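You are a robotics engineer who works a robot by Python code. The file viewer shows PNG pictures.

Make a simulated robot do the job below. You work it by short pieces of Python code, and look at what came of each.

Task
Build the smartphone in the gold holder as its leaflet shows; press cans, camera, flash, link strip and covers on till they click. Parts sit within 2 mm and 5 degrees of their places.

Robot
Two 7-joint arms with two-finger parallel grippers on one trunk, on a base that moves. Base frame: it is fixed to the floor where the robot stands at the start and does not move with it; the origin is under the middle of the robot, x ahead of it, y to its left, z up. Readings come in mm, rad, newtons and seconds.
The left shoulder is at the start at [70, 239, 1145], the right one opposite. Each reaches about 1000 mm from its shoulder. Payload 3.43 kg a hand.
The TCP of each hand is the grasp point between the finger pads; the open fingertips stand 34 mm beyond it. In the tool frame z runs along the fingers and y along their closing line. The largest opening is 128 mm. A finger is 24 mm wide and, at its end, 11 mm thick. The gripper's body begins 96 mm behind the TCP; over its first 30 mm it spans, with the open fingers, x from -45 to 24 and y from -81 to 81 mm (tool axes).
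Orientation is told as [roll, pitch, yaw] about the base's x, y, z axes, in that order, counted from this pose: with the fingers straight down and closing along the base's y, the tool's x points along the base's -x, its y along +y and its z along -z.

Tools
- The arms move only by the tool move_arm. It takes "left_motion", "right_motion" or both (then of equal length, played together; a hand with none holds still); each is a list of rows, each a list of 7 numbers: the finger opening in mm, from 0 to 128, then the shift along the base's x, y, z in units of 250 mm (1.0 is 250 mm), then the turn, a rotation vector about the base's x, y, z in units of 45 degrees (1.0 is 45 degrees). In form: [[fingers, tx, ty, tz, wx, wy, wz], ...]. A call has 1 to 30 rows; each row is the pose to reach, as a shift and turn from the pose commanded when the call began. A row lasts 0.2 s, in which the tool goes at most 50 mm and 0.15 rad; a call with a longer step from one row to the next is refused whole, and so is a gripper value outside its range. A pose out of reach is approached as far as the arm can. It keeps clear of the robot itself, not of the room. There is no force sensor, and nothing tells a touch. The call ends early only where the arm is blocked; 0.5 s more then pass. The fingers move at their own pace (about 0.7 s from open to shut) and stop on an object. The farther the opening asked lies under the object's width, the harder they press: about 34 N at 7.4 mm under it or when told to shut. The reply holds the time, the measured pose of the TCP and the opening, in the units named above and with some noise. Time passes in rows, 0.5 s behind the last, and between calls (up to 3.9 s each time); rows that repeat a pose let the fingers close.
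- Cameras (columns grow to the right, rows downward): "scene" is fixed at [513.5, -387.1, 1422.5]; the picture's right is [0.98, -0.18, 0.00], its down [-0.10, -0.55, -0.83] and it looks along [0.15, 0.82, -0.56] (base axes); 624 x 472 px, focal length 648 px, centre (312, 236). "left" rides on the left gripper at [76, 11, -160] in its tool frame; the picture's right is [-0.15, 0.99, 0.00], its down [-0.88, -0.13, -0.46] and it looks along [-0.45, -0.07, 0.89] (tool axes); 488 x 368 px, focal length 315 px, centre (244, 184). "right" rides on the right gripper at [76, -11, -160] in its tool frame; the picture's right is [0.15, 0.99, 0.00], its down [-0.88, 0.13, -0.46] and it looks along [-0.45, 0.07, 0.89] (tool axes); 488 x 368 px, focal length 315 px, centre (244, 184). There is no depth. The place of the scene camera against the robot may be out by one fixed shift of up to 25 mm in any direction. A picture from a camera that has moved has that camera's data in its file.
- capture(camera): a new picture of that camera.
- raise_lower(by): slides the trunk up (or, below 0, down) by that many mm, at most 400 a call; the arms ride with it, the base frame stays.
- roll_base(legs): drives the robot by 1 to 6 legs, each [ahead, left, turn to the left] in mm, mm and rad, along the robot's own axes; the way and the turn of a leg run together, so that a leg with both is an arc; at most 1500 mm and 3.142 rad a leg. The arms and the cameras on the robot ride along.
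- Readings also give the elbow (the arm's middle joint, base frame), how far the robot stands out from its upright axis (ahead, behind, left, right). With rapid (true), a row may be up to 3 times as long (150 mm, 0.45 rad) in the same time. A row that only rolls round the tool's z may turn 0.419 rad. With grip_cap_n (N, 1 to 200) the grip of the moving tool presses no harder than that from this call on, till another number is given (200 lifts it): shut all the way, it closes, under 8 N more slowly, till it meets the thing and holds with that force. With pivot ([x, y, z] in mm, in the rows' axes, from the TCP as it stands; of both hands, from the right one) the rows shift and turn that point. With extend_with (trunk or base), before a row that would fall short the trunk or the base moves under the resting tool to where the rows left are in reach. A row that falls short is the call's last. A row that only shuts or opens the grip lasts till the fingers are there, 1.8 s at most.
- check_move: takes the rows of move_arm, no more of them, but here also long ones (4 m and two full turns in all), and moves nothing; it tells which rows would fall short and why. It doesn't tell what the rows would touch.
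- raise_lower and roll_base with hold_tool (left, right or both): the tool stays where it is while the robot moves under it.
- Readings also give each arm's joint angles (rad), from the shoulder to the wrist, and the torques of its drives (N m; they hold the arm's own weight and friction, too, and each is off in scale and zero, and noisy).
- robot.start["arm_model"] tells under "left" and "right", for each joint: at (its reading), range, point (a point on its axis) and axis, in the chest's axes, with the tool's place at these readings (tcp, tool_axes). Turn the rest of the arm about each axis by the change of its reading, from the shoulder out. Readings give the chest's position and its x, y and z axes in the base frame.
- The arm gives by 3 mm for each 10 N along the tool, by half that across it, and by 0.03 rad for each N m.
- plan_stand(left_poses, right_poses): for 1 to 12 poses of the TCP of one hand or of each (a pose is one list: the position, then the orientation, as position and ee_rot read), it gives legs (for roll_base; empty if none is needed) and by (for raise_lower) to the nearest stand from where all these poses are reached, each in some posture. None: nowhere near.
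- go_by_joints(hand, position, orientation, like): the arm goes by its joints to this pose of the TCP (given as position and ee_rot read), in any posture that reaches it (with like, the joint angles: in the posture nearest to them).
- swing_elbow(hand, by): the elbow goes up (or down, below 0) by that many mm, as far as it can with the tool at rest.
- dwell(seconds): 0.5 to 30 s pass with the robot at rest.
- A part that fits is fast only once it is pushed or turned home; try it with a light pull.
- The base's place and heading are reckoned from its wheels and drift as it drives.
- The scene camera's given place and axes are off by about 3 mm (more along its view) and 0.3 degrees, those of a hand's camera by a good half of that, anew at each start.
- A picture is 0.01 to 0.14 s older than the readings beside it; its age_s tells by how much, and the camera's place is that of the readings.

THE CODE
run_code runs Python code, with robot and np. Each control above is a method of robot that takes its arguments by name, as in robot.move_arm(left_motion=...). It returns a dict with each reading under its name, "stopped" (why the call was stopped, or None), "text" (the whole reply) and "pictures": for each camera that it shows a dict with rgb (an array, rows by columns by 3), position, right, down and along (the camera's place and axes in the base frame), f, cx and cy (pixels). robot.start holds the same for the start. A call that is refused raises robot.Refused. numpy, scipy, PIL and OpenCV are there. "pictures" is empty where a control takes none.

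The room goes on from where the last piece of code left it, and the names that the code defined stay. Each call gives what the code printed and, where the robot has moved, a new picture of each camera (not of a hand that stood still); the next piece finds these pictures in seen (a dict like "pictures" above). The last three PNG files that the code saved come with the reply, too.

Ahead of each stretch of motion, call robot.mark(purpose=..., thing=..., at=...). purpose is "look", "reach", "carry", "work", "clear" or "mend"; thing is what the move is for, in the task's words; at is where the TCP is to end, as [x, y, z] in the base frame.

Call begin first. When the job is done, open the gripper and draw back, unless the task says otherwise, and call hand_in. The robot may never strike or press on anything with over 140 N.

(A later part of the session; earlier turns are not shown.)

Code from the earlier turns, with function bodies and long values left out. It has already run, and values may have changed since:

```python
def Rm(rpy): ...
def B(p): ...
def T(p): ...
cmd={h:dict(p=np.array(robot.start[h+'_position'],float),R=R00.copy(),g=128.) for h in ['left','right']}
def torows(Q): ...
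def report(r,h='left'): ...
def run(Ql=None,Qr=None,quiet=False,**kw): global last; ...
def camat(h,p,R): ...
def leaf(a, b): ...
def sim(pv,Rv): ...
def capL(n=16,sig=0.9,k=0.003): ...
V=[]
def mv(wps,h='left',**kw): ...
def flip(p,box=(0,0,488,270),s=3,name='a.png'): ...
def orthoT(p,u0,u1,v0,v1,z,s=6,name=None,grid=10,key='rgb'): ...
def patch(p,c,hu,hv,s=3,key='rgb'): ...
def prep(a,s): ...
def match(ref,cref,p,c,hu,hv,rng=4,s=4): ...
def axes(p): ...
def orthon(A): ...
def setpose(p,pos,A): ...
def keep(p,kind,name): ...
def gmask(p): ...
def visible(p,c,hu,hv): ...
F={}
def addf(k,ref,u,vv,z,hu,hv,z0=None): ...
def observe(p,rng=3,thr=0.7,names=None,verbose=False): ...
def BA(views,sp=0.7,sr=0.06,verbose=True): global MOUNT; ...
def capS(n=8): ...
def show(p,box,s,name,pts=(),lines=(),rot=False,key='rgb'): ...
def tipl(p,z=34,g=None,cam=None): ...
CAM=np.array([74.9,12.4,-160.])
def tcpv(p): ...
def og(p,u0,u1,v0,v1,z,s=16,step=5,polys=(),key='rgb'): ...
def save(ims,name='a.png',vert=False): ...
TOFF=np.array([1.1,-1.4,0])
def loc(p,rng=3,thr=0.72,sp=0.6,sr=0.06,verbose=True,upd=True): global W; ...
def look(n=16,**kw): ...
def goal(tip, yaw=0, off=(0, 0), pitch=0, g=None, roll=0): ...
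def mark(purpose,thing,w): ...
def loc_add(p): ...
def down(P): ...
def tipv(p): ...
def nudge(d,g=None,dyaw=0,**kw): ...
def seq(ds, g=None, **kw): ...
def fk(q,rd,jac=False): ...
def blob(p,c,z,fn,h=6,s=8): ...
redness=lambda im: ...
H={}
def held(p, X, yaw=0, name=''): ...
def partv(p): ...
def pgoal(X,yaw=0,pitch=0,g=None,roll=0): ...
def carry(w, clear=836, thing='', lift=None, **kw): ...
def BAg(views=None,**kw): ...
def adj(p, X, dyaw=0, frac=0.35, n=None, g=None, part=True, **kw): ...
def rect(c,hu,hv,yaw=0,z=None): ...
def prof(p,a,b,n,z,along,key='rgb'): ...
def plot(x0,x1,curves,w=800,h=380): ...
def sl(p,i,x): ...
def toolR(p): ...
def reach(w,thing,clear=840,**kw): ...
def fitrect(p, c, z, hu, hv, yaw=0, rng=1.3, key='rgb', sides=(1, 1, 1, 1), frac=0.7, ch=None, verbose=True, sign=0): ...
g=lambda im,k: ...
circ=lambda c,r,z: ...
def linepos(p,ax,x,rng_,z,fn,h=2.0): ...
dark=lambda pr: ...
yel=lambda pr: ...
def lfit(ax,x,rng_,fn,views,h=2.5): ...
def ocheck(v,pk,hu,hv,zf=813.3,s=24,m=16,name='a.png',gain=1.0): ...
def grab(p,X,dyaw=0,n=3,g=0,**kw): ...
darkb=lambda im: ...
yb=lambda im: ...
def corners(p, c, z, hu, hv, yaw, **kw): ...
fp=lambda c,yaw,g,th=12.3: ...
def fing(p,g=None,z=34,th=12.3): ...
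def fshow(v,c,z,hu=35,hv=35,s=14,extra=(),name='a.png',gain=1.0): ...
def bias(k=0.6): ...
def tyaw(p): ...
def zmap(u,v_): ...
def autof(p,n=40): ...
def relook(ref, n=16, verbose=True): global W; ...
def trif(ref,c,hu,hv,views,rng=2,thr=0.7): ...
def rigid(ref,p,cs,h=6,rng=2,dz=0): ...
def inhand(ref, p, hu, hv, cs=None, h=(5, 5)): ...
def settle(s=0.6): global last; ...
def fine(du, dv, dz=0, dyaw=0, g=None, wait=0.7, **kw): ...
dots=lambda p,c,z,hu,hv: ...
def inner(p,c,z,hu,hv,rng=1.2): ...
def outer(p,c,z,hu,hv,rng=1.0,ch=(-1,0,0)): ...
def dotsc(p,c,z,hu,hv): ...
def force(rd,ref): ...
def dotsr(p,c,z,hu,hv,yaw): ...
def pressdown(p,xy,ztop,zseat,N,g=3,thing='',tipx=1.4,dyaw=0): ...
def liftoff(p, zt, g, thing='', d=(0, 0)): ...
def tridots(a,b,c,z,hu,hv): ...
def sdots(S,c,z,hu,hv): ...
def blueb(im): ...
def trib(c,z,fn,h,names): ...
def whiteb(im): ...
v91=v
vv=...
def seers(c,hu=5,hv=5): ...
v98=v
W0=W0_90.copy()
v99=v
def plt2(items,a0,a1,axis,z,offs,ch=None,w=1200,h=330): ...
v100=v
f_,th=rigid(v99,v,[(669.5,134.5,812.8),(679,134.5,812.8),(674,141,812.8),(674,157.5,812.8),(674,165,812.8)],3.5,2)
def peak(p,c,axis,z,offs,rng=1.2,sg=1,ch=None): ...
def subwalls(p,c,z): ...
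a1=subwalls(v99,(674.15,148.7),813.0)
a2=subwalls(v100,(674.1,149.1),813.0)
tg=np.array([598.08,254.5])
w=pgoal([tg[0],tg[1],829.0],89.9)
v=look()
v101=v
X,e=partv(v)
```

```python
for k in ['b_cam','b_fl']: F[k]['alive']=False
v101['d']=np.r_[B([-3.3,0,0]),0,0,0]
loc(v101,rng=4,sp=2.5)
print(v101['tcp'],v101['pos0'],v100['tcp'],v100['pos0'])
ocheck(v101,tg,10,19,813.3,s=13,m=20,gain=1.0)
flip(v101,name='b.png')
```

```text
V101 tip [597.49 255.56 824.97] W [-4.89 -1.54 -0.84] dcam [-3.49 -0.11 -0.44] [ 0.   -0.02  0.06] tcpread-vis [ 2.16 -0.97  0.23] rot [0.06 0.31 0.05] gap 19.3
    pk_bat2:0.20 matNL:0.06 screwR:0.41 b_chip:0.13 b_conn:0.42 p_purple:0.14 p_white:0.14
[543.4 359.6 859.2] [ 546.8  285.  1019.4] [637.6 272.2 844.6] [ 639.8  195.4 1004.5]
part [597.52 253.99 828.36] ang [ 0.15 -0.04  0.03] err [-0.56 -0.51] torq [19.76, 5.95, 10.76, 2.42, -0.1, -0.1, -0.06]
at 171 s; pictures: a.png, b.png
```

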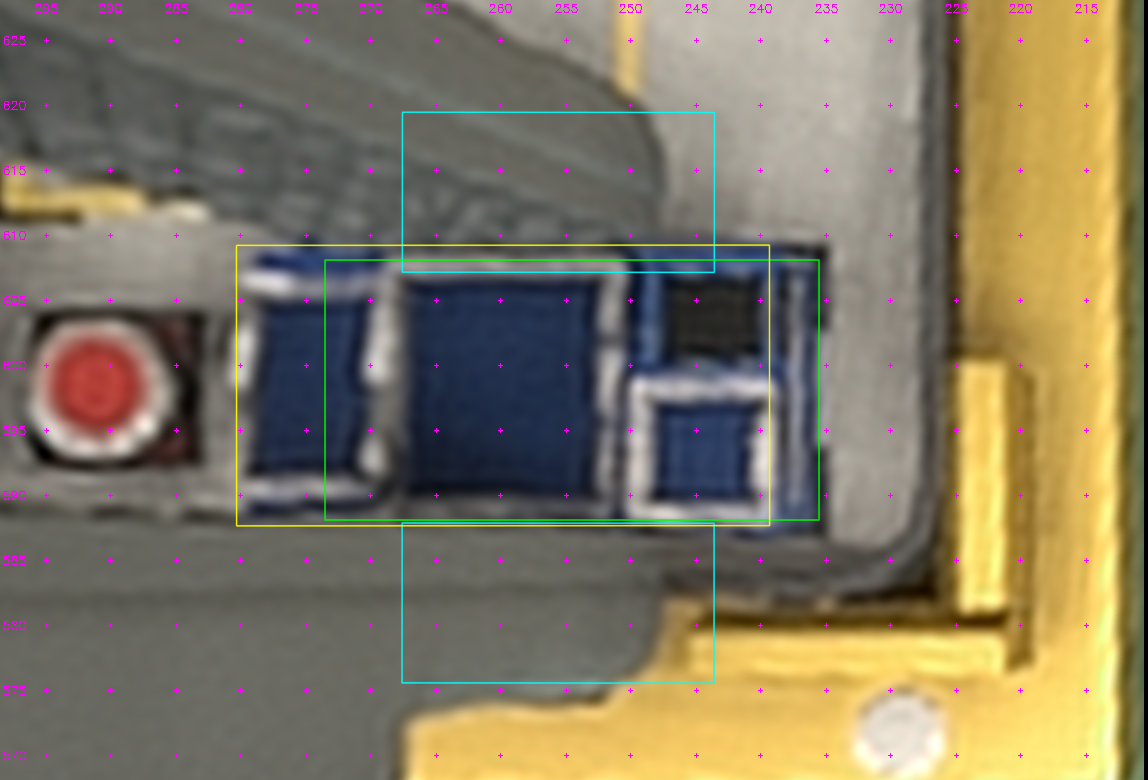

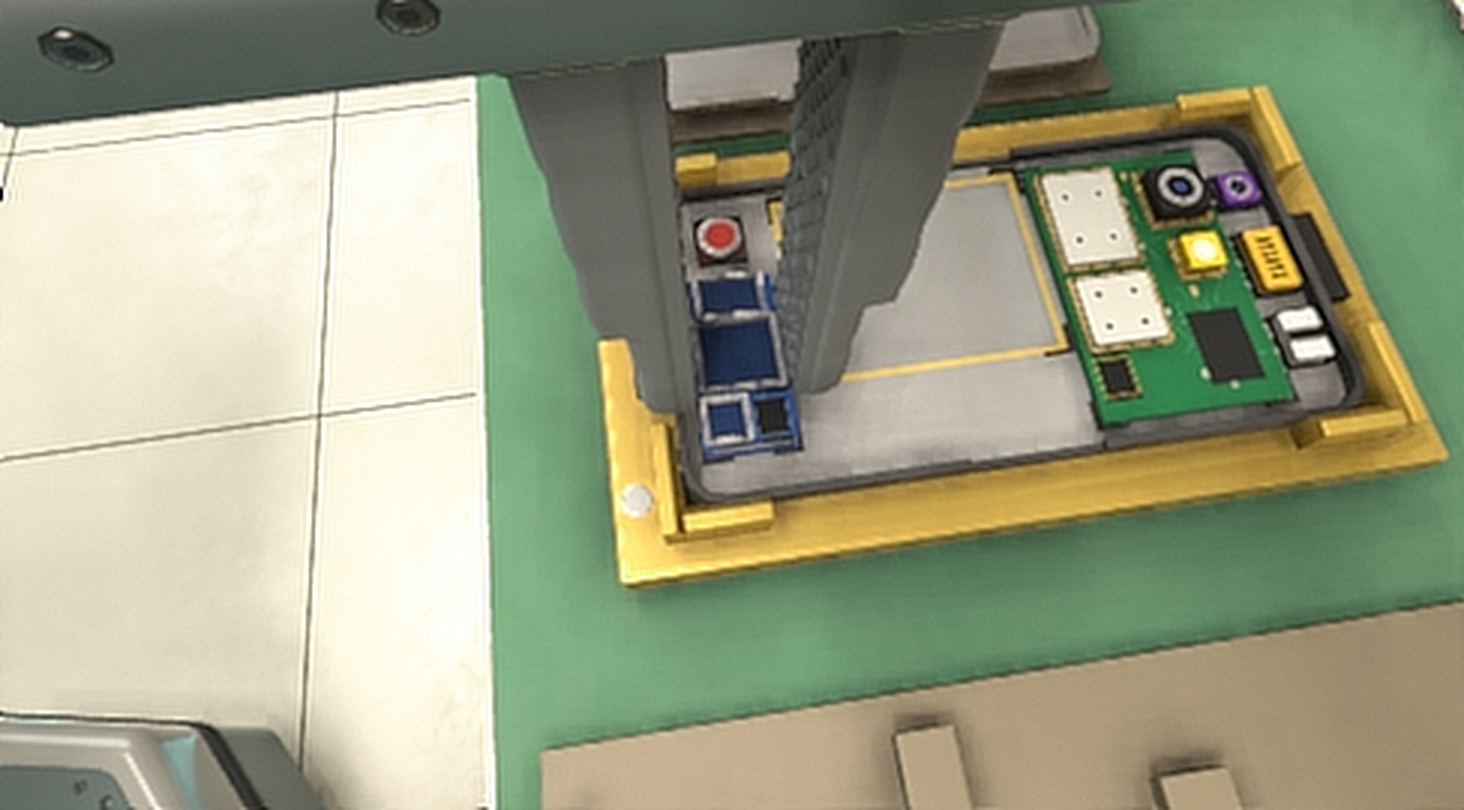

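```python
v=v101
for nm in ('V3','V76','V68'):
    print(nm,[(q and (round(q[1],2),q[2][:2].round(2).tolist())) for cc,hu,hv in [((598,233.5,813.8),12,2.5),((598.3,288.8,817.3),4,4),((592,222.5,823),10,3),((571.5,229.8,810.7),4,4)] for q in [match(vv[nm],np.array(cc),v,np.array(cc),hu,hv,2)]])
def whiteb2(im): 
    b=im[...,2].astype(float);return np.clip(b-0.55*b.max(),0,None)
trib((710.7,266.5),819.9,whiteb2,3.3,[v91,v101])
trib((710.75,283.45),821.1,blueb,3.0,[v98,v101])
tridots(v98,v101,(688.15,280.7),817.4,4.25,6);tridots(v98,v101,(688.0,256.1),817.4,4.25,4)
```

```text
V3 [(0.94, [-0.1, 0.09]), (0.27, [1.44, -1.85]), (0.95, [-0.01, -0.18]), (0.96, [-0.12, 0.16])]
V76 [(0.95, [-0.01, 0.25]), (0.93, [-0.08, 0.02]), (0.97, [-0.06, -0.04]), (0.76, [0.21, 0.2])]
V68 [(0.95, [0.06, 0.26]), (0.92, [-0.14, 0.14]), (0.97, [-0.03, 0.0]), (0.76, [0.27, 0.22])]
[710.48 266.65 820.62] [0.05, 0.05]
[710.48 283.5  821.8 ] [0.02, 0.02]
[692.43 286.69 817.72 692.27 274.61 817.54 683.95 286.82 817.77 683.71 274.83 817.72] [688.09 280.74 817.69]
[692.14 260.02 817.85 692.11 252.08 817.78 683.64 260.22 817.78 683.7  252.17 817.49] [687.9  256.12 817.73]
at 171 s; pictures: none, as the robot has not moved
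```

```python
for cc,hu,hv in [((728,283.7,817.4),3.5,3.5),((728,263.7,817.4),3,5),((709.5,246,815.4),7,8),((707,258.7,815.4),1.5,1.5),((700.5,291.7,815.4),1.5,1.5),((699,254.5,815.4),1.2,1.2),((673.5,250,813.4),4,5)]:
    for ref in (v98,v91):
        if visible(ref,np.array(cc),hu,hv): trif(ref,np.array(cc),hu,hv,[v101],thr=0.5)
def dotb(im):
    y=im.mean(2);return np.clip(y-np.median(y),0,None)
trib((707,258.7),815.4,dotb,1.8,[v91,v101])
trib((728,283.7),817.4,darkb,1.6,[v98,v101])
```

```text
[728.  283.7 817.4] -> [728.11 283.69 817.12] [0.01, 0.01] ['V101']
[700.5 291.7 815.4] -> [700.46 291.69 815.67] [0.05, 0.05] ['V101']
[699.  254.5 815.4] -> [698.77 254.67 816.34] [0.06, 0.06] ['V101']
[699.  254.5 815.4] -> [698.83 254.57 815.89] [0.03, 0.03] ['V101']
[673.5 250.  813.4] -> [673.42 250.05 813.46] [0.07, 0.07] ['V101']
[673.5 250.  813.4] -> [673.42 250.05 813.46] [0.08, 0.08] ['V101']
[707.45 258.73 815.46] [0.01, 0.01]
[727.8  283.77 817.18] [0.02, 0.02]
at 171 s; pictures: none, as the robot has not moved
```

```python
vv={p['name']:p for p in (V.values() if isinstance(V,dict) else V) if p is not None and 'name' in p and p.get('kind')!='S'}
print({k:(np.round(f['X'],2).tolist(),sum(k in p.get('obs',{}) for p in vv.values())) for k,f in F.items() if not f['alive']})
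print([(k,)+tuple(int(x) for x in np.round(T(p['position']))) for k,p in vv.items() if int(k[1:])<45])
```

```text
{'motor': ([555.15, 72.83, 813.39], 2), 'white': ([555.19, 103.93, 813.2], 8), 'purple': ([555.21, 167.71, 813.33], 22), 'cam': ([587.83, 58.36, 814.73], 11), 'canL': ([623.76, 168.75, 810.96], 16), 'canS': ([623.79, 128.64, 810.83], 10), 'mbchip': ([684.03, 60.87, 811.77], 5), 'mbcan': ([662.76, 97.19, 812.4], 9), 'mbcam': ([685.62, 99.7, 812.45], 9), 'pk_motor': ([598.44, 288.92, 813.54], 1), 'pk_bat3': ([614.04, 295.57, 812.43], 3), 'pk_purple': ([728.93, 283.45, 813.95], 1), 'pk_ear': ([728.97, 263.18, 814.06], 1), 'pk_white': ([728.71, 243.38, 814.9], 1), 'pk_mb1': ([719.27, 294.83, 813.97], 16), 'pk_mb2': ([719.52, 232.25, 813.36], 6), 'clampN_L': ([575.73, 274.42, 812.89], 14), 'clampN_R': ([575.82, 253.01, 813.32], 8), 'sub_mid': ([674.15, 149.14, 813.27], 18), 'pk_purple2': ([728.14, 283.77, 813.81], 2), 'mbc_R': ([677.67, 230.39, 813.25], 11), 'mbc_L': ([677.68, 295.72, 813.26], 10), 'b_cam': ([710.73, 283.78, 816.0], 1), 'b_fl': ([710.73, 266.53, 816.0], 1)}
[('V2', 660, 335, 1047), ('V3', 572, 209, 1042), ('V4', 478, 85, 1023), ('V5', 515, 130, 1011), ('V6', 517, 132, 1008), ('V7', 516, 131, 1006), ('V8', 515, 131, 1005), ('V9', 559, 349, 1019), ('V10', 557, 347, 1012), ('V11', 557, 347, 1012), ('V12', 558, 347, 1013), ('V13', 559, 348, 1013), ('V14', 559, 349, 1013), ('V15', 559, 348, 1013), ('V16', 559, 347, 1013), ('V17', 559, 348, 1013), ('V18', 559, 348, 1013), ('V19', 559, 348, 1013), ('V20', 476, 117, 1012), ('V21', 475, 117, 1012), ('V22', 474, 114, 1006), ('V23', 473, 116, 1006), ('V24', 646, 257, 1019), ('V25', 646, 256, 1013), ('V26', 646, 257, 1013), ('V27', 473, 180, 1012), ('V28', 474, 181, 1006), ('V29', 645, 297, 1019), ('V30', 645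, 296, 1013), ('V31', 646, 296, 1013), ('V32', 642, 106, 1013), ('V33', 642, 108, 1004), ('V34', 642, 106, 999), ('V35', 713, 191, 1020), ('V36', 716, 191, 1014), ('V37', 716, 191, 1013), ('V38', 716, 191, 1013), ('V39', 715, 191, 1015), ('V40', 716, 191, 1014), ('V41', 716, 191, 1014), ('V42', 598, 93, 1013), ('V43', 599, 92, 1004), ('V44', 625, 276, 1019)]
at 171 s; pictures: none, as the robot has not moved
```

```python
def edge(p,c,axis,z,offs,rng=1.5,sg=0,ch=None,key='rgb'):
    a=np.array(c[:2],float);e=np.array([1.,0]) if axis=='U' else np.array([0,1.]);t=e[::-1]
    n=int(rng*40)+1;pr=prof(p,a-e*rng,a+e*rng,n,z,[t*d for d in offs],key);y=(pr.mean(1) if ch is None else pr@np.array(ch))
    g=np.diff(y);g=np.abs(g) if sg==0 else g*sg;x=np.linspace(-rng,rng,n);x=(x[1:]+x[:-1])/2
    w_=np.clip(g-0.6*g.max(),0,None);return a@e+(w_*x).sum()/w_.sum(),g.max()*20
def zedge(c,axis,z,offs,sg,names=None,hu=None,minc=8,ch=None,rng=1.5,fn=None):
    R=[];i=0 if axis=='U' else 1;L=max(np.abs(offs))
    for k in (names or vv):
        p=vv[k]
        if not visible(p,np.r_[c,z],*((2,L) if axis=='U' else (L,2))): continue
        cp=T(p['position']);s=(c[i]-cp[i])/(cp[2]-z)
        x,g=(edge(p,c,axis,z,offs,rng,sg,ch) if fn is None else fn(p))
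        if g>minc:R.append((k,s,x))
    s=np.array([r[1] for r in R]);x=np.array([r[2] for r in R]);k_=np.polyfit(s,x,1)
    print('z %.2f pos %.2f rms %.2f'%(z+k_[0],k_[1],np.std(x-np.polyval(k_,s))),' '.join('%s(%.2f)%.2f'%r for r in sorted(R,key=lambda r:r[1])))
ok=[k for k in vv if int(k[1:])>=59 and k in ('V59','V62','V68','V69','V70','V75','V76','V77','V78','V82','V83','V86','V91','V92','V93','V94','V98','V99','V100','V101')]
print('main stand near edge');zedge(np.array([658.4,85.]),'U',809,np.linspace(-10,10,11),1,ok)
print('main stand far edge');zedge(np.array([689.1,85.]),'U',809,np.linspace(-10,10,11),-1,ok,minc=3)
print('main stand left edge');zedge(np.array([674,100.2]),'V',809,np.linspace(-10,10,11),-1,ok,minc=3)
save([np.hstack([og(vv[k],650,697,45,108,809,7) for k in ks]) for ks in (['V99','V76','V70'],['V68','V86','V92'])],'a.png',True)
```

```text
main stand near edge
z 797.93 pos 658.67 rms 0.00 V100(-0.02)658.92 V99(-0.02)658.87
main stand far edge
z 806.51 pos 689.99 rms 0.01 V99(0.13)689.67 V100(0.13)689.64 V75(0.36)689.10
main stand left edge
z 808.41 pos 99.63 rms 0.04 V62(-0.81)100.11 V75(-0.79)100.06 V70(-0.65)99.99 V69(-0.62)100.08 V99(0.12)99.58 V100(0.12)99.54
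at 171 s; pictures: a.png
```

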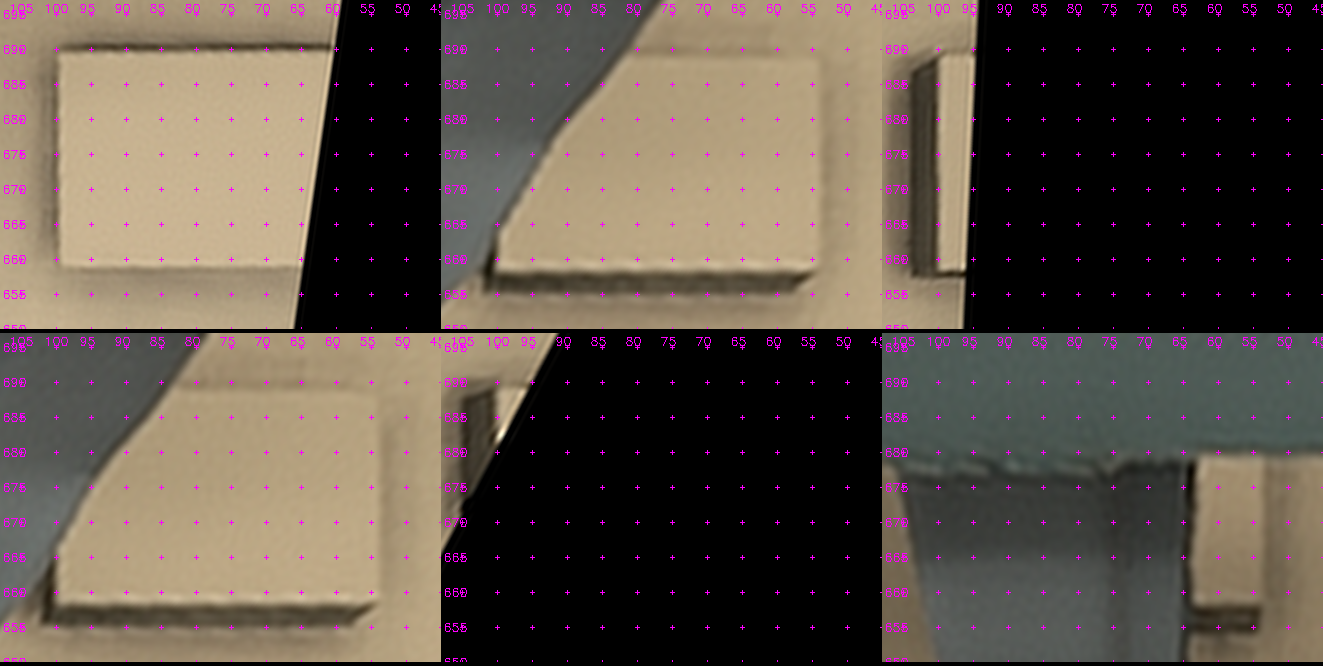

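```python
def silw(c,axis,z,h,offs,ch,names,tmax=7):
    R=[];i=0 if axis=='U' else 1;e=np.eye(2)[i];t=e[::-1]
    for k in names:
        p=vv[k];cp=T(p['position']);s=(c[i]-cp[i])/(cp[2]-z);so=(c[1-i]-cp[1-i])/(cp[2]-z)
        if not visible(p,np.r_[c,z],*((h+5,3) if i==0 else (3,h+5))): continue
        L=h+7;n=int(L*40)+1;cc=np.array(c,float)-t*so*2.2
        pr=prof(p,cc-e*L,cc+e*L,n,z,[t*d for d in offs]);y=ch(pr);x=np.linspace(-L,L,n)
        def cross(sg):
            xx=x*sg;yy=y if sg>0 else y; o=np.argsort(xx);xx=xx[o];yy=y[o]
            bg=np.median(yy[-25:]);j=np.where(yy>bg+0.3*(yy.max()-bg))[0][-1];inn=yy[j-30:j-14].mean();lv=(bg+inn)/2
            j=np.where(yy>lv)[0][-1];return xx[j]+(yy[j]-lv)/(yy[j]-yy[j+1])*(xx[j+1]-xx[j])
        a,b=cross(1),cross(-1)
        if s>0: far,near,sn=a,b,s-h/(cp[2]-z)
        else: far,near,sn=b,a,-s-h/(cp[2]-z)
        R.append((k,max(sn,0),a+b,far))
    s=np.array([r[1] for r in R]);w_=np.array([r[2] for r in R]);k_=np.polyfit(s,w_,1)
    print('t %.2f width %.2f rms %.2f'%(k_[0],k_[1],np.std(w_-np.polyval(k_,s))),' '.join('%s(%.2f)%.2f'%r[:3] for r in sorted(R,key=lambda r:r[1])))
cand=['V3','V4','V5','V6','V20','V22','V24','V27','V32','V33','V42','V43','V59','V61','V62','V68','V70','V76','V77','V78','V82','V83','V84','V86','V92','V93','V99','V100']
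nrm=lambda pr,w_:(pr@np.array(w_))/(pr.sum(1)+30)*100
print('teal');silw((623.7,93.3),'U',813.4,8,[-2,0,2],lambda pr:nrm(pr,(-2,1,1)),cand);silw((623.7,93.3),'V',813.4,7,[-2,0,2],lambda pr:nrm(pr,(-2,1,1)),cand)
print('orange');silw((623.7,62.4),'U',813.4,7,[-1,0,1],lambda pr:nrm(pr,(2,-1,-1)),cand);silw((623.7,62.4),'V',813.4,4,[-2,0,2],lambda pr:nrm(pr,(2,-1,-1)),cand)
print('sub');silw((674.2,162.5),'U',811.3,10,[-1,0,1],lambda pr:nrm(pr,(-1,0,1)),cand[:-1])
```

```text
teal
t 2.89 width 16.46 rms 0.21 V43(0.08)16.65 V42(0.09)16.62 V99(0.15)17.24 V100(0.16)17.09 V3(0.19)17.04 V76(0.34)17.23 V68(0.34)17.20 V77(0.34)17.13 V6(0.51)18.15 V5(0.51)18.06
t 2.69 width 14.47 rms 0.09 V42(0.00)14.45 V43(0.00)14.49 V99(0.05)14.59 V100(0.05)14.53 V5(0.15)15.04 V76(0.40)15.43 V68(0.41)15.57 V77(0.42)15.51 V3(0.48)15.89
orange
t 5.97 width 13.80 rms 0.61 V43(0.09)14.81 V42(0.09)15.01 V3(0.20)15.16 V76(0.34)15.32 V68(0.34)15.30 V77(0.35)15.28 V61(0.35)15.31 V4(0.66)18.74
t 3.13 width 9.55 rms 0.32 V43(0.13)10.10 V42(0.14)10.30 V59(0.38)10.26 V61(0.38)10.30 V76(0.57)11.45 V68(0.59)11.19 V77(0.60)11.51 V3(0.63)11.97
sub
t 3.89 width 20.19 rms 0.25 V24(0.09)20.96 V86(0.14)21.00 V62(0.24)20.92 V82(0.24)20.95 V78(0.25)20.99 V70(0.27)20.89 V43(0.34)21.18 V76(0.58)22.79 V68(0.58)22.52 V77(0.59)22.62 V5(0.75)22.98 V6(0.75)23.07
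at 171 s; pictures: none, as the robot has not moved
```

```python
v=v101;W=np.array([-4.6,-1.3,-0.5])
w=pgoal([643,261,818.4],89.9)
mark('mend','sub board',w)
run(carry(w,826),quiet=True);settle(0.6)
def look2(n=16,d0=None,**kw):
    p=capL(n)
    # first guess from the commanded pose and the last offset
    guess=p['cmd']['p']+p['cmd']['R']@TOFF+B(W)+p['cmd']['R']@CAM
    d=guess-p['pos0'];d[2]=0 if abs(d[2])>2.5 else d[2]
    p['d']=np.r_[d*0.6,0,0,0]
    return loc(p,sp=1.5,**kw)
v=look2();v102=v
print(partv(v),force(v['rd'],v101['rd']))
```

```text
Traceback (most recent call last):
  File "code153", line 13, in <module>
    v=look2();v102=v
  File "code153", line 10, in look2
    d=guess-p['pos0'];d[2]=0 if abs(d[2])>2.5 else d[2]
            ~^^^^^^^^
KeyError: 'pos0'
at 174 s; pictures: scene, left
```

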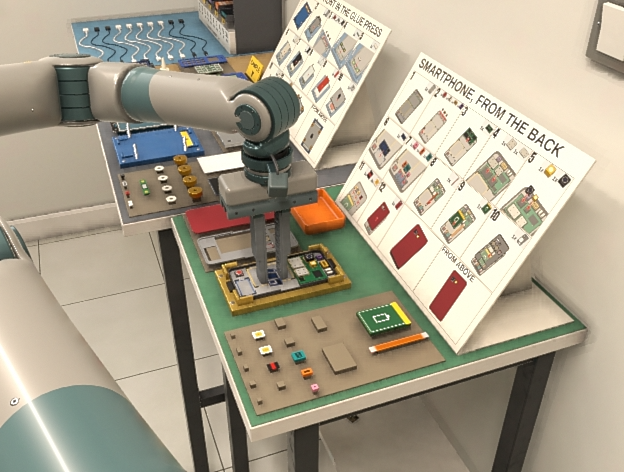

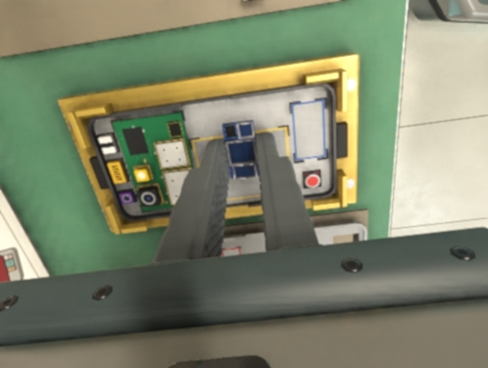

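```python
def look2(n=16,**kw):
    p=capL(n)
    guess=p['cmd']['p']+p['cmd']['R']@TOFF+B(W)+p['cmd']['R']@CAM
    d=guess-p['position'];d[2]=0 if abs(d[2])>2.5 else d[2]
    p['d']=np.r_[d*0.6,0,0,0]
    return loc(p,sp=1.5,**kw)
v=look2();v102=v
print(partv(v),force(v['rd'],v101['rd']))
flip(v)
```

```text
V103 tip [642.67 262.37 814.82] W [-4.98 -1.66 -0.69] dcam [-2.6   0.03  1.01] [0.   0.01 0.04] tcpread-vis [2.11 1.33 0.78] rot [ 0.29 -0.11  0.08] gap 19.3
    pk_sub2:0.14 pk_sub3:0.12 holdNL:0.47 b_chip:0.15 b_conn:0.65 p_purple:0.08 p_white:0.12
(array([642.68, 260.79, 818.2 ]), array([ 0.38, -0.46,  0.06])) [ 0.19  0.13 -1.87]
at 174 s; pictures: a.png
```

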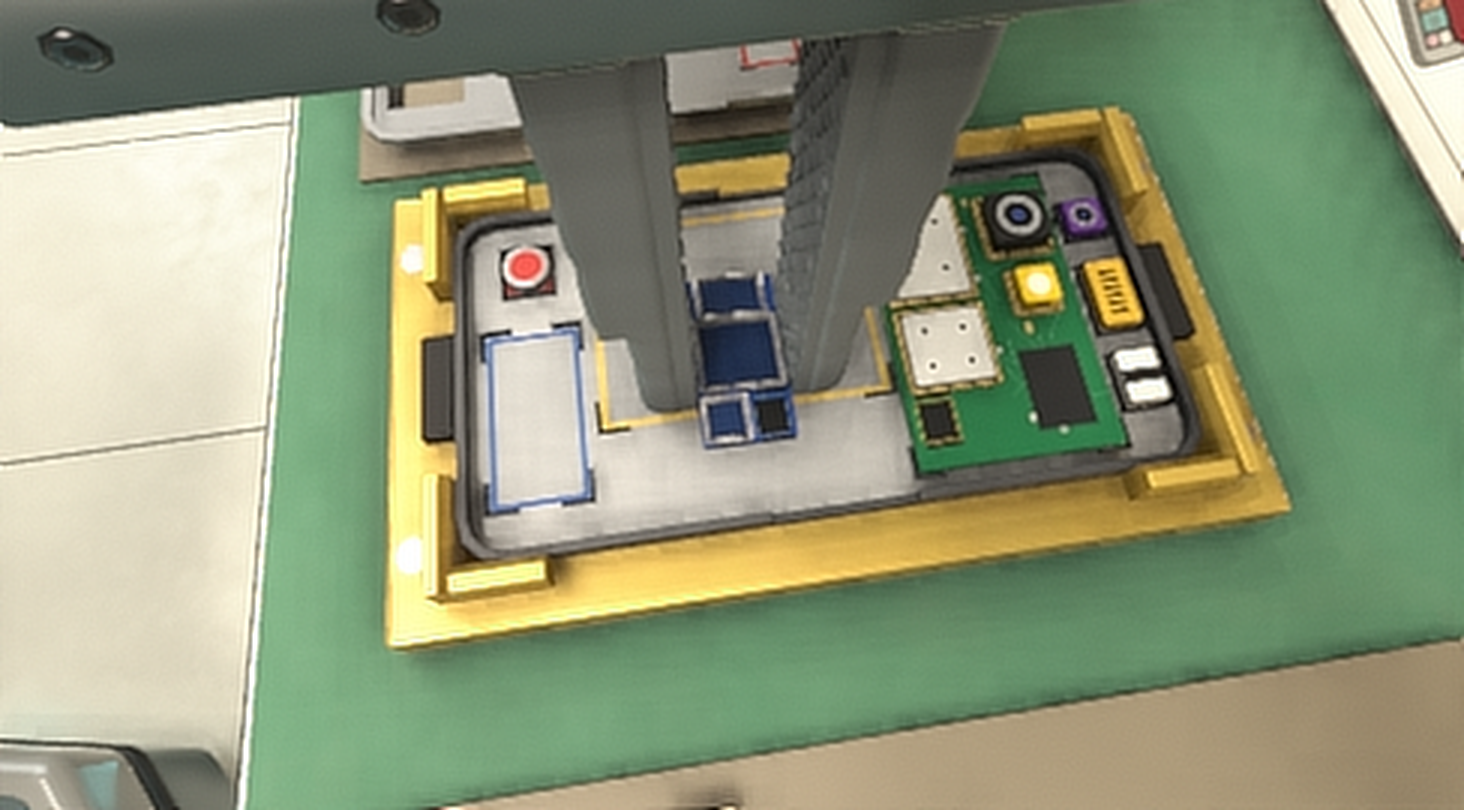

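```python
v103=v102
vv={p['name']:p for p in V if p is not None and 'name' in p and p.get('kind')!='S'}
for ps in ([v91,v103],[v101,v103],[v91,v101,v103]):
    print([p['name'] for p in ps])
    trib((710.5,266.6),820.5,whiteb2,3.3,ps)
    trib((707.4,258.7),815.4,dotb,1.8,ps)
trib((710.5,283.5),821.8,blueb,3.0,[v98,v103])
tridots(v98,v103,(688.0,256.1),817.7,4.25,4)
trib((728,283.7),817.2,darkb,1.6,[v98,v103])
save([np.hstack([og(p,674,735,232,298,817.0,9) for p in ps]) for ps in ([v103,v101],[v98,v91])],'a.png',True)
```

```text
['V91', 'V103']
[710.57 266.65 820.54] [0.09, 0.09]
[707.53 258.71 815.28] [0.01, 0.01]
['V101', 'V103']
[710.85 266.85 820.12] [0.01, 0.01]
[707.53 258.75 815.3 ] [0.04, 0.04]
['V91', 'V101', 'V103']
[710.56 266.65 820.57] [0.1, 0.01, 0.09]
[707.49 258.72 815.37] [0.01, 0.05, 0.05]
[710.45 283.5  821.87] [0.02, 0.02]
[692.19 259.99 817.79 692.12 252.1  817.94 683.68 260.21 817.77 683.68 252.16 817.44] [687.92 256.12 817.74]
[727.64 283.79 817.39] [0.05, 0.05]
at 174 s; pictures: a.png
```

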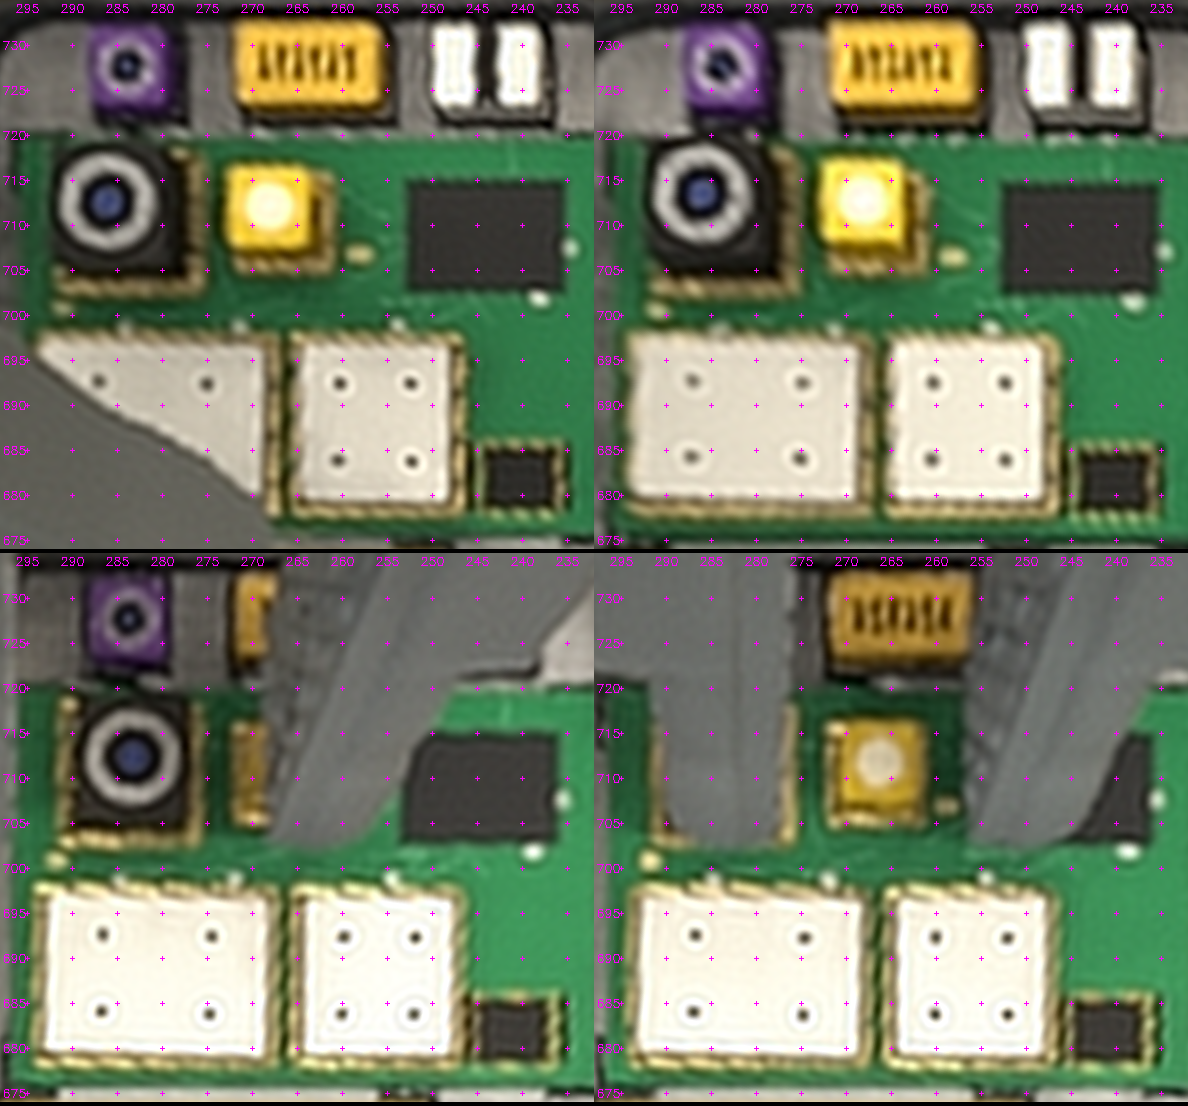

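```python
robot.mark(purpose='mend',thing='sub board',at=B(tcpv(v)).tolist())
seq([[0,0,0,25]],grip_cap_n=200);settle(0.5)
v=relook(v103);v104=v
subwalls(v,(642.7,260.8),817.0);print(subwalls(v103,(642.7,260.8),817.0))
Hsub=dict(H);H.clear()
W=np.array([-4.7,-1.2,-0.3])
w=goal([710.5,284.0,827.0],90,g=3)
mark('mend','camera',w)
run(carry(w,834),quiet=True);settle(0.6)
v=look2();v105=v
flip(v)
```

```text
V104 tip [642.43 262.51 814.46] W [-5.17 -1.48 -1.05] n 35 med err 0.07 gap 25.5 torq [21.27, 5.58, 10.92, 2.71, -0.09, -0.11, -0.05]
V104 V [242.03 251.09 253.29 269.34 279.82] U [633.07 642.13 634.92 649.59 650.99]
V103 V [242.47 251.56 253.76 270.06 280.23] U [633.54 642.62 635.37 649.87 651.36]
(array([242.47, 251.56, 253.76, 270.06, 280.23]), array([633.54, 642.62, 635.37, 649.87, 651.36]))
V105 tip [710.73 284.57 826.91] W [-4.43 -0.66 -0.39] dcam [-2.36  0.55  1.87] [0.01 0.02 0.01] tcpread-vis [ 1.21  0.58 -0.31] rot [ 0.04  0.07 -0.  ] gap 2.5
    pk_sub1:0.20 pk_sub2:0.08 pk_sub3:0.16 pk_bat:0.38 pk_bat2:0.42 pk_bat4:0.38 holdNL:0.64 b_chip:0.02 b_conn:0.70 p_white:0.13
at 178 s; pictures: scene, left, a.png
```

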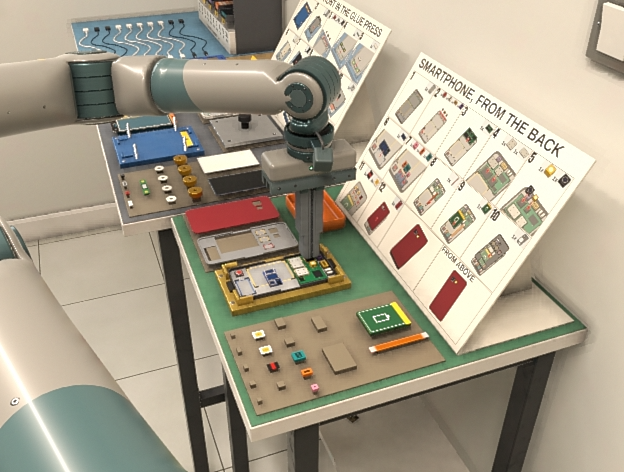

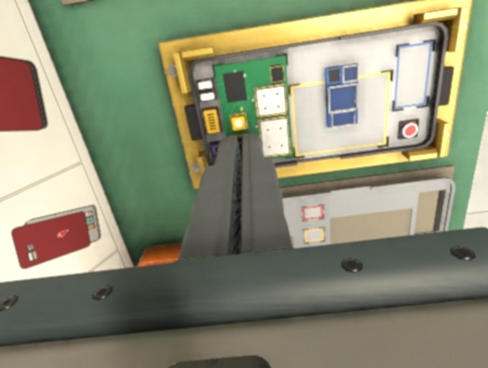

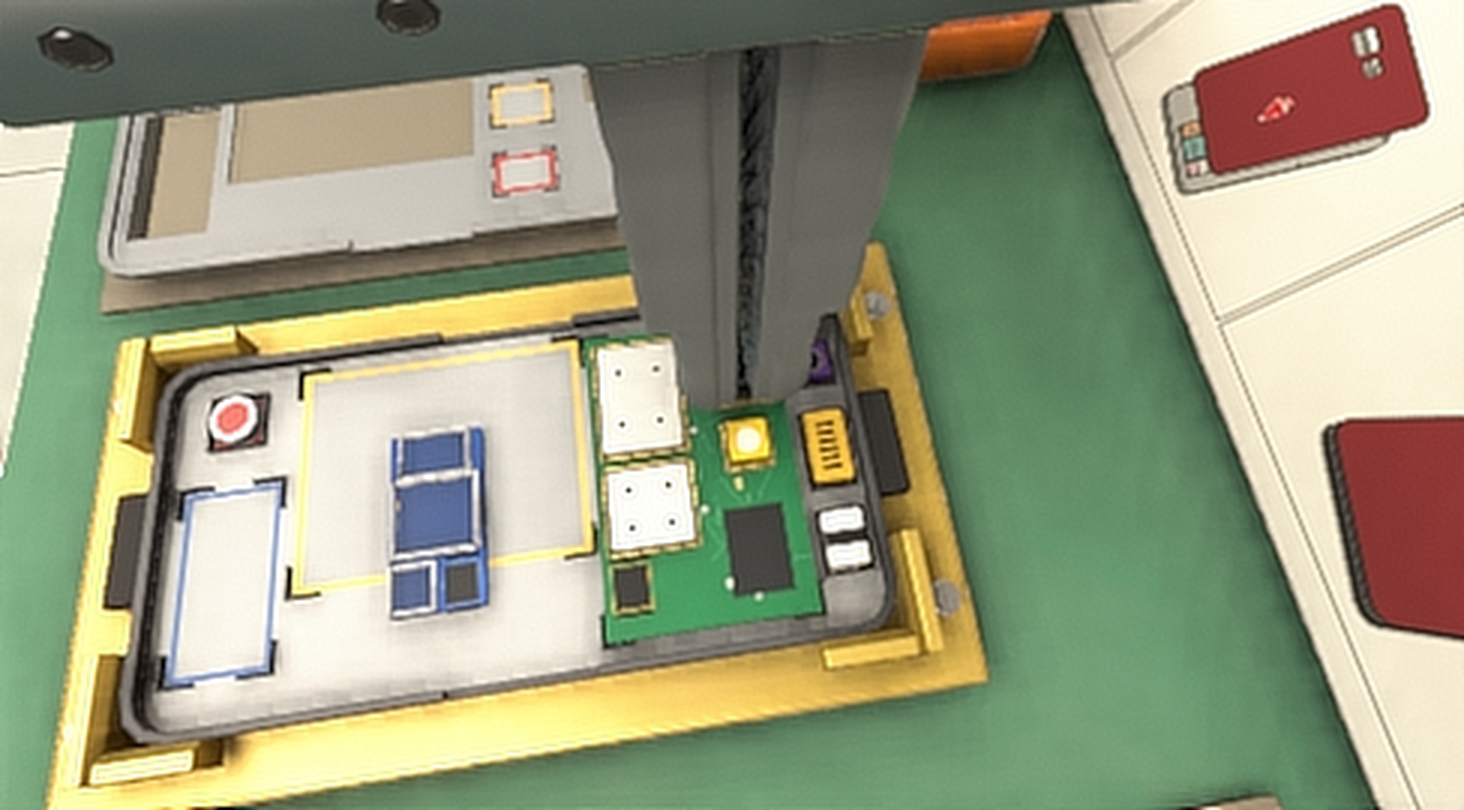

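```python
trib((710.5,266.6),820.5,whiteb2,3.3,[v91,v101,v103,v105])
print(tridots(v101,v105,(688.1,280.7),817.7,4.25,6),tridots(v101,v105,(687.9,256.1),817.7,4.25,4))
def press2(p,xy,ztop,N,thing,g=None,purpose='work',zup=None,step=3.0):
    # slide over at the present height, then go down with force N on a top at ztop
    t=tipv(p);d=np.array([xy[0]-t[0],xy[1]-t[1]]);L=np.linalg.norm(d);g=cmd['left']['g'] if g is None else g
    up=0 if zup is None else zup-t[2]
    over=max(0,W[2]-W0[2]-0.5);rows=[]
    if over>1: rows+=[[0,0,over*0.55,g],[0,0,over+0.6*up,g],[0,0,over+up,g]]
    z0=over+up;n=int(np.ceil(L/12))+1 if L>2 else 1
    for i in range(1,n+1):
        s=i/n;s=3*s*s-2*s**3;rows.append([d[0]*s,d[1]*s,z0,g])
    dn=ztop+0.6-t[2]+over-N/2.05;z1=ztop+2.5-t[2]+over
    if z0-z1>1.5: rows.append([d[0],d[1],(z0+z1)/2,g]);rows.append([d[0],d[1],z1,g])
    else: z1=z0
    m=int(np.ceil((z1-dn)/step));rows+=[[d[0],d[1],z1+(dn-z1)*i/m,g] for i in range(1,m+1)]
    robot.mark(purpose=purpose,thing=thing,at=B([xy[0],xy[1],ztop+0.6+34]).tolist())
    r=seq(rows,grip_cap_n=200);settle(0.6);return r
free=v105['rd'];vref=v105
press2(v105,(687.6,280.7),817.75,32,'large can',purpose='mend')
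W=W+[0,0,15]
v=look2();v106=v
print(force(v['rd'],free))
```

```text
[710.52 266.62 820.63] [0.1, 0.02, 0.11, 0.07]
[692.41 286.75 817.65 692.03 274.53 817.88 683.83 286.79 817.97 683.59 274.69 818.05] [687.96 280.69 817.89]
[692.14 260.07 817.76 692.06 252.1  817.81 683.6  260.15 817.86 683.61 252.11 817.67] [687.85 256.11 817.77]
[687.96 280.69 817.89] [687.85 256.11 817.77]
V106 tip [687.36 281.22 818.19] W [-4.85 -0.33 15.07] dcam [-2.39 -0.36  0.06] [-0.    0.    0.06] tcpread-vis [0.79 1.55 0.21] rot [ 0.36 -0.24  0.16] gap 2.5
    pk_sub1:0.14 pk_sub2:0.20 pk_sub3:0.14 pk_bat:0.19 pk_bat2:0.47 holdNL:0.59 holdFL:0.20 b_chip:0.17 b_conn:0.84 p_purple:0.18 p_white:0.11
[-4.62  7.13 33.86]
at 181 s; pictures: scene, left
```

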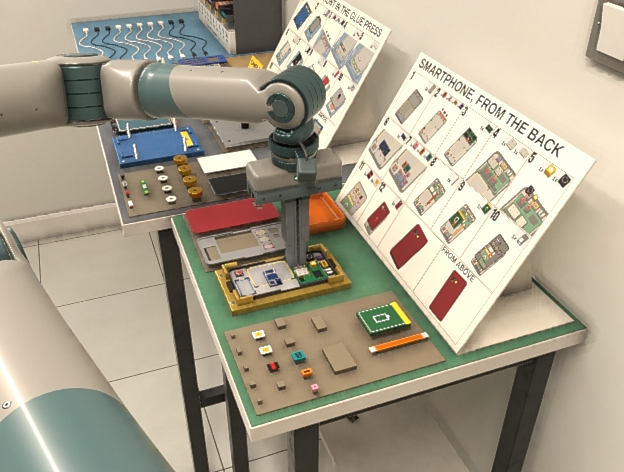

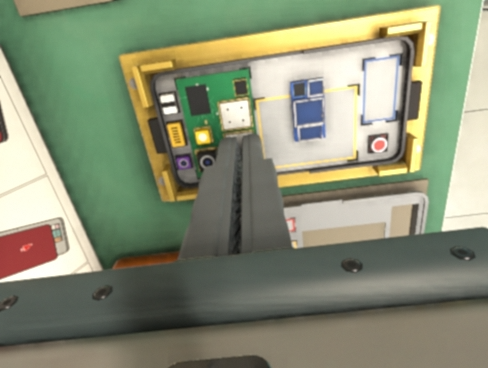

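```python
t=tipv(v);over=W[2]-W0[2];d=np.array([710.5,283.8,827.0])-t
robot.mark(purpose='mend',thing='camera',at=B([710.5,283.8,827+34]).tolist())
zz=over+d[2]
seq([[0,0,over*0.4],[0,0,over*0.9],[0,0,zz-2],[d[0]*0.15,d[1]*.15,zz],[d[0]*0.5,d[1]*.5,zz],[d[0]*.85,d[1]*.85,zz],[d[0],d[1],zz]]);settle(0.6)
v=relook(v105);v107=v
for p in (v105,v107):
    dotsr(p,(688,280.7),817.75,4.25,6,0);dotsr(p,(687.9,256.1),817.75,4.25,4,0);print(blob(p,(707.5,258.7),815.3,dotb,1.8),blob(p,(710.5,266.6),820.6,whiteb2,3.3))
print(tridots(v101,v107,(688.1,280.7),817.7,4.25,6),tridots(v101,v107,(687.9,256.1),817.7,4.25,4))
save([og(p,674,720,240,298,817.0,12) for p in (v105,v107)])
```

```text
V107 tip [710.75 282.25 827.07] W [-4.43 -1.69  0.27] n 40 med err 0.10 gap 2.5 torq [24.35, 5.14, 10.95, 2.99, -0.09, -0.17, -0.02]
V105 centre [687.94 280.77] yaw -1.46 scale 1.007
V105 centre [687.85 256.11] yaw -0.17 scale 0.999
[707.34 258.81 815.3 ] [710.48 266.56 820.6 ]
V107 centre [687.98 280.68] yaw -1.07 scale 1.007
V107 centre [687.92 256.03] yaw -0.16 scale 1.006
[707.42 258.68 815.3 ] [710.51 266.49 820.6 ]
[692.26 286.6  817.93 692.2  274.57 817.58 683.88 286.77 817.87 683.59 274.67 818.06] [687.98 280.65 817.86]
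[692.19 260.09 817.65 692.16 252.07 817.64 683.61 260.13 817.84 683.64 252.1  817.62] [687.9  256.09 817.69]
[687.98 280.65 817.86] [687.9  256.09 817.69]
at 183 s; pictures: scene, left, a.png
```

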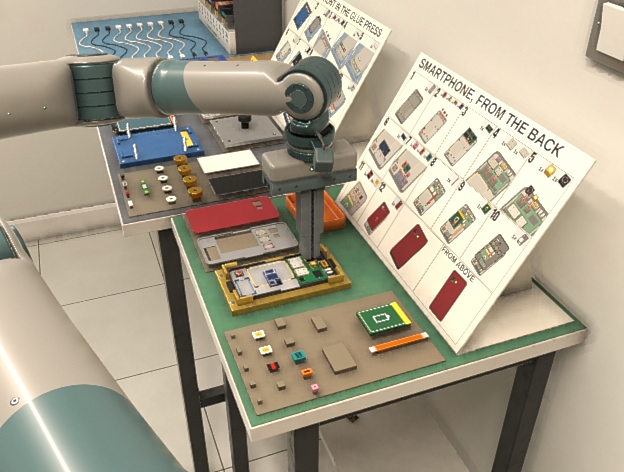

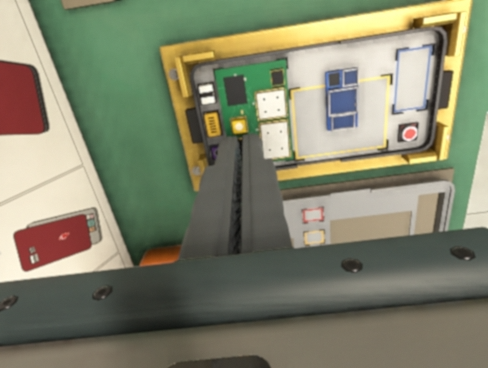

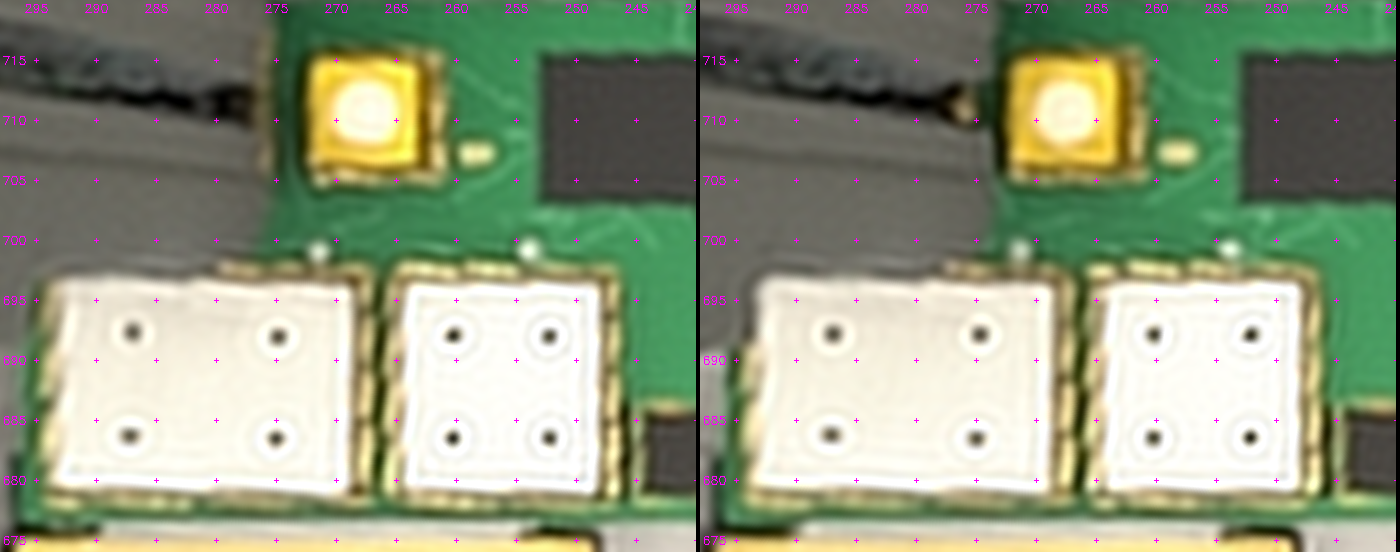

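```python
t=tipv(v);d=np.array([710.45,284.3,820.9])+bias(0.5)-t
robot.mark(purpose='work',thing='camera',at=B([710.45,284.3,820.9+34]).tolist())
seq([[d[0]*.5,d[1]*.5,0,19],[d[0],d[1],d[2]*.15,19],[d[0],d[1],d[2]*.55,19],[d[0],d[1],d[2]*.9,19],[d[0],d[1],d[2],19]]);settle(0.5)
v=relook(v105);v108=v
print(blob(v,(710.5,283.5),821.85,blueb,3.0))
fshow(v,(705,275),821.8,30,30,14)
```

```text
V108 tip [709.53 284.55 821.25] W [-5.4  -0.94  0.58] n 39 med err 0.12 gap 18.7 torq [23.68, 4.94, 10.75, 2.87, -0.08, -0.08, -0.03]
[710.4  283.5  821.85]
at 185 s; pictures: scene, left, a.png
```

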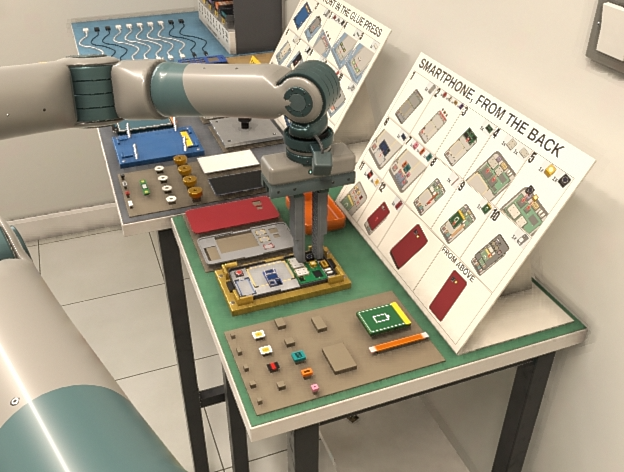

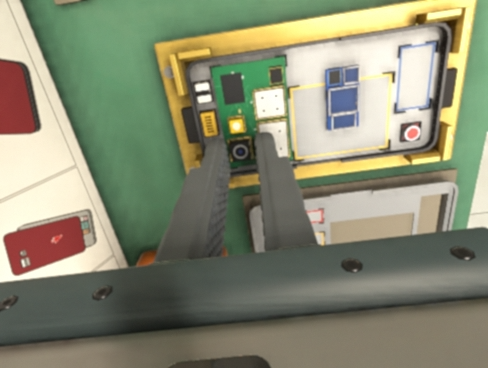

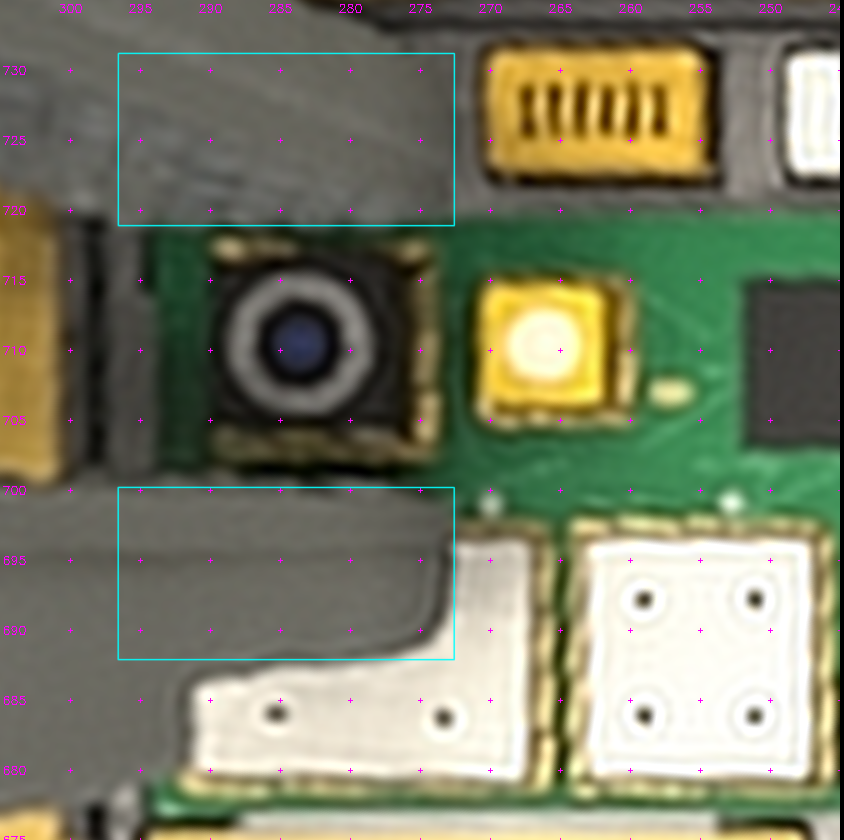

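```python
seq([[0.6,0,-0.6,19],[0.6,0,-0.9,19],[0.6,0,-0.9,19],[0.6,0,-0.9,0]],grip_cap_n=10);settle(0.6)
v=relook(v105);v109=v
def state(p):
    print(p['name'],'cam',blob(p,(710.5,283.5),821.85,blueb,3.0)[:2],'flash',blob(p,(710.5,266.6),820.6,whiteb2,3.3)[:2],'dot',blob(p,(707.5,258.7),815.3,dotb,1.8)[:2]);dotsr(p,(687.9,256.1),817.75,4.25,4,0)
state(v108);state(v109);print(force(v['rd'],v108['rd']))
```

```text
V109 tip [710.02 284.4  820.22] W [-5.42 -1.08  0.45] n 39 med err 0.15 gap 12.7 torq [23.35, 5.04, 10.52, 2.87, -0.06, -0.17, -0.03]
V108 cam [710.4 283.5] flash [710.55 266.61] dot [707.37 258.75]
V108 centre [687.89 256.04] yaw 0.01 scale 1.003
V109 cam [709.92 283.63] flash [709.99 266.69] dot [706.97 258.79]
V109 centre [687.47 256.08] yaw 0.21 scale 1.003
[ 0.31 -0.16  0.39]
at 187 s; pictures: scene, left
```

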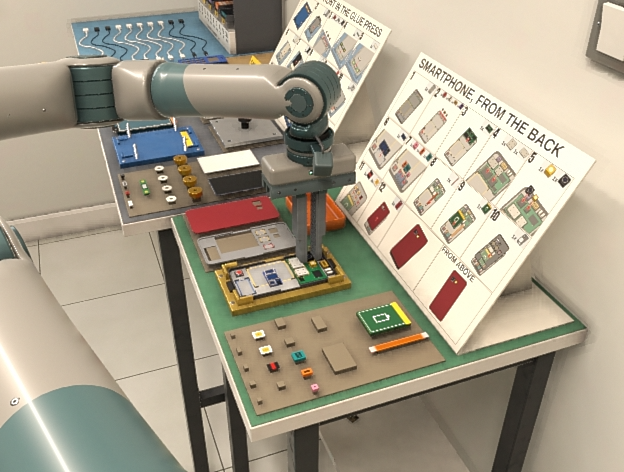

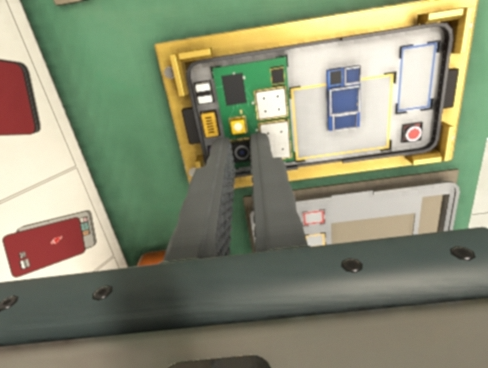

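```python
seq([[0.2,0,1.0],[0.3,0,1.8]]);settle(0.6)
v=relook(v105);v110=v
state(v110);print(force(v['rd'],v108['rd']))
save([og(p,672,735,228,300,817.0,9) for p in (v109,v110)])
```

```text
V110 tip [710.85 284.07 821.84] W [-4.88 -1.37  0.27] n 39 med err 0.14 gap 12.7 torq [24.09, 4.96, 10.81, 2.84, -0.08, -0.07, -0.07]
V110 cam [710.84 283.9 ] flash [710.86 266.82] dot [707.81 258.88]
V110 centre [688.15 256.17] yaw 0.07 scale 1.012
[-0.04 -0.01 -0.49]
at 188 s; pictures: scene, a.png
```

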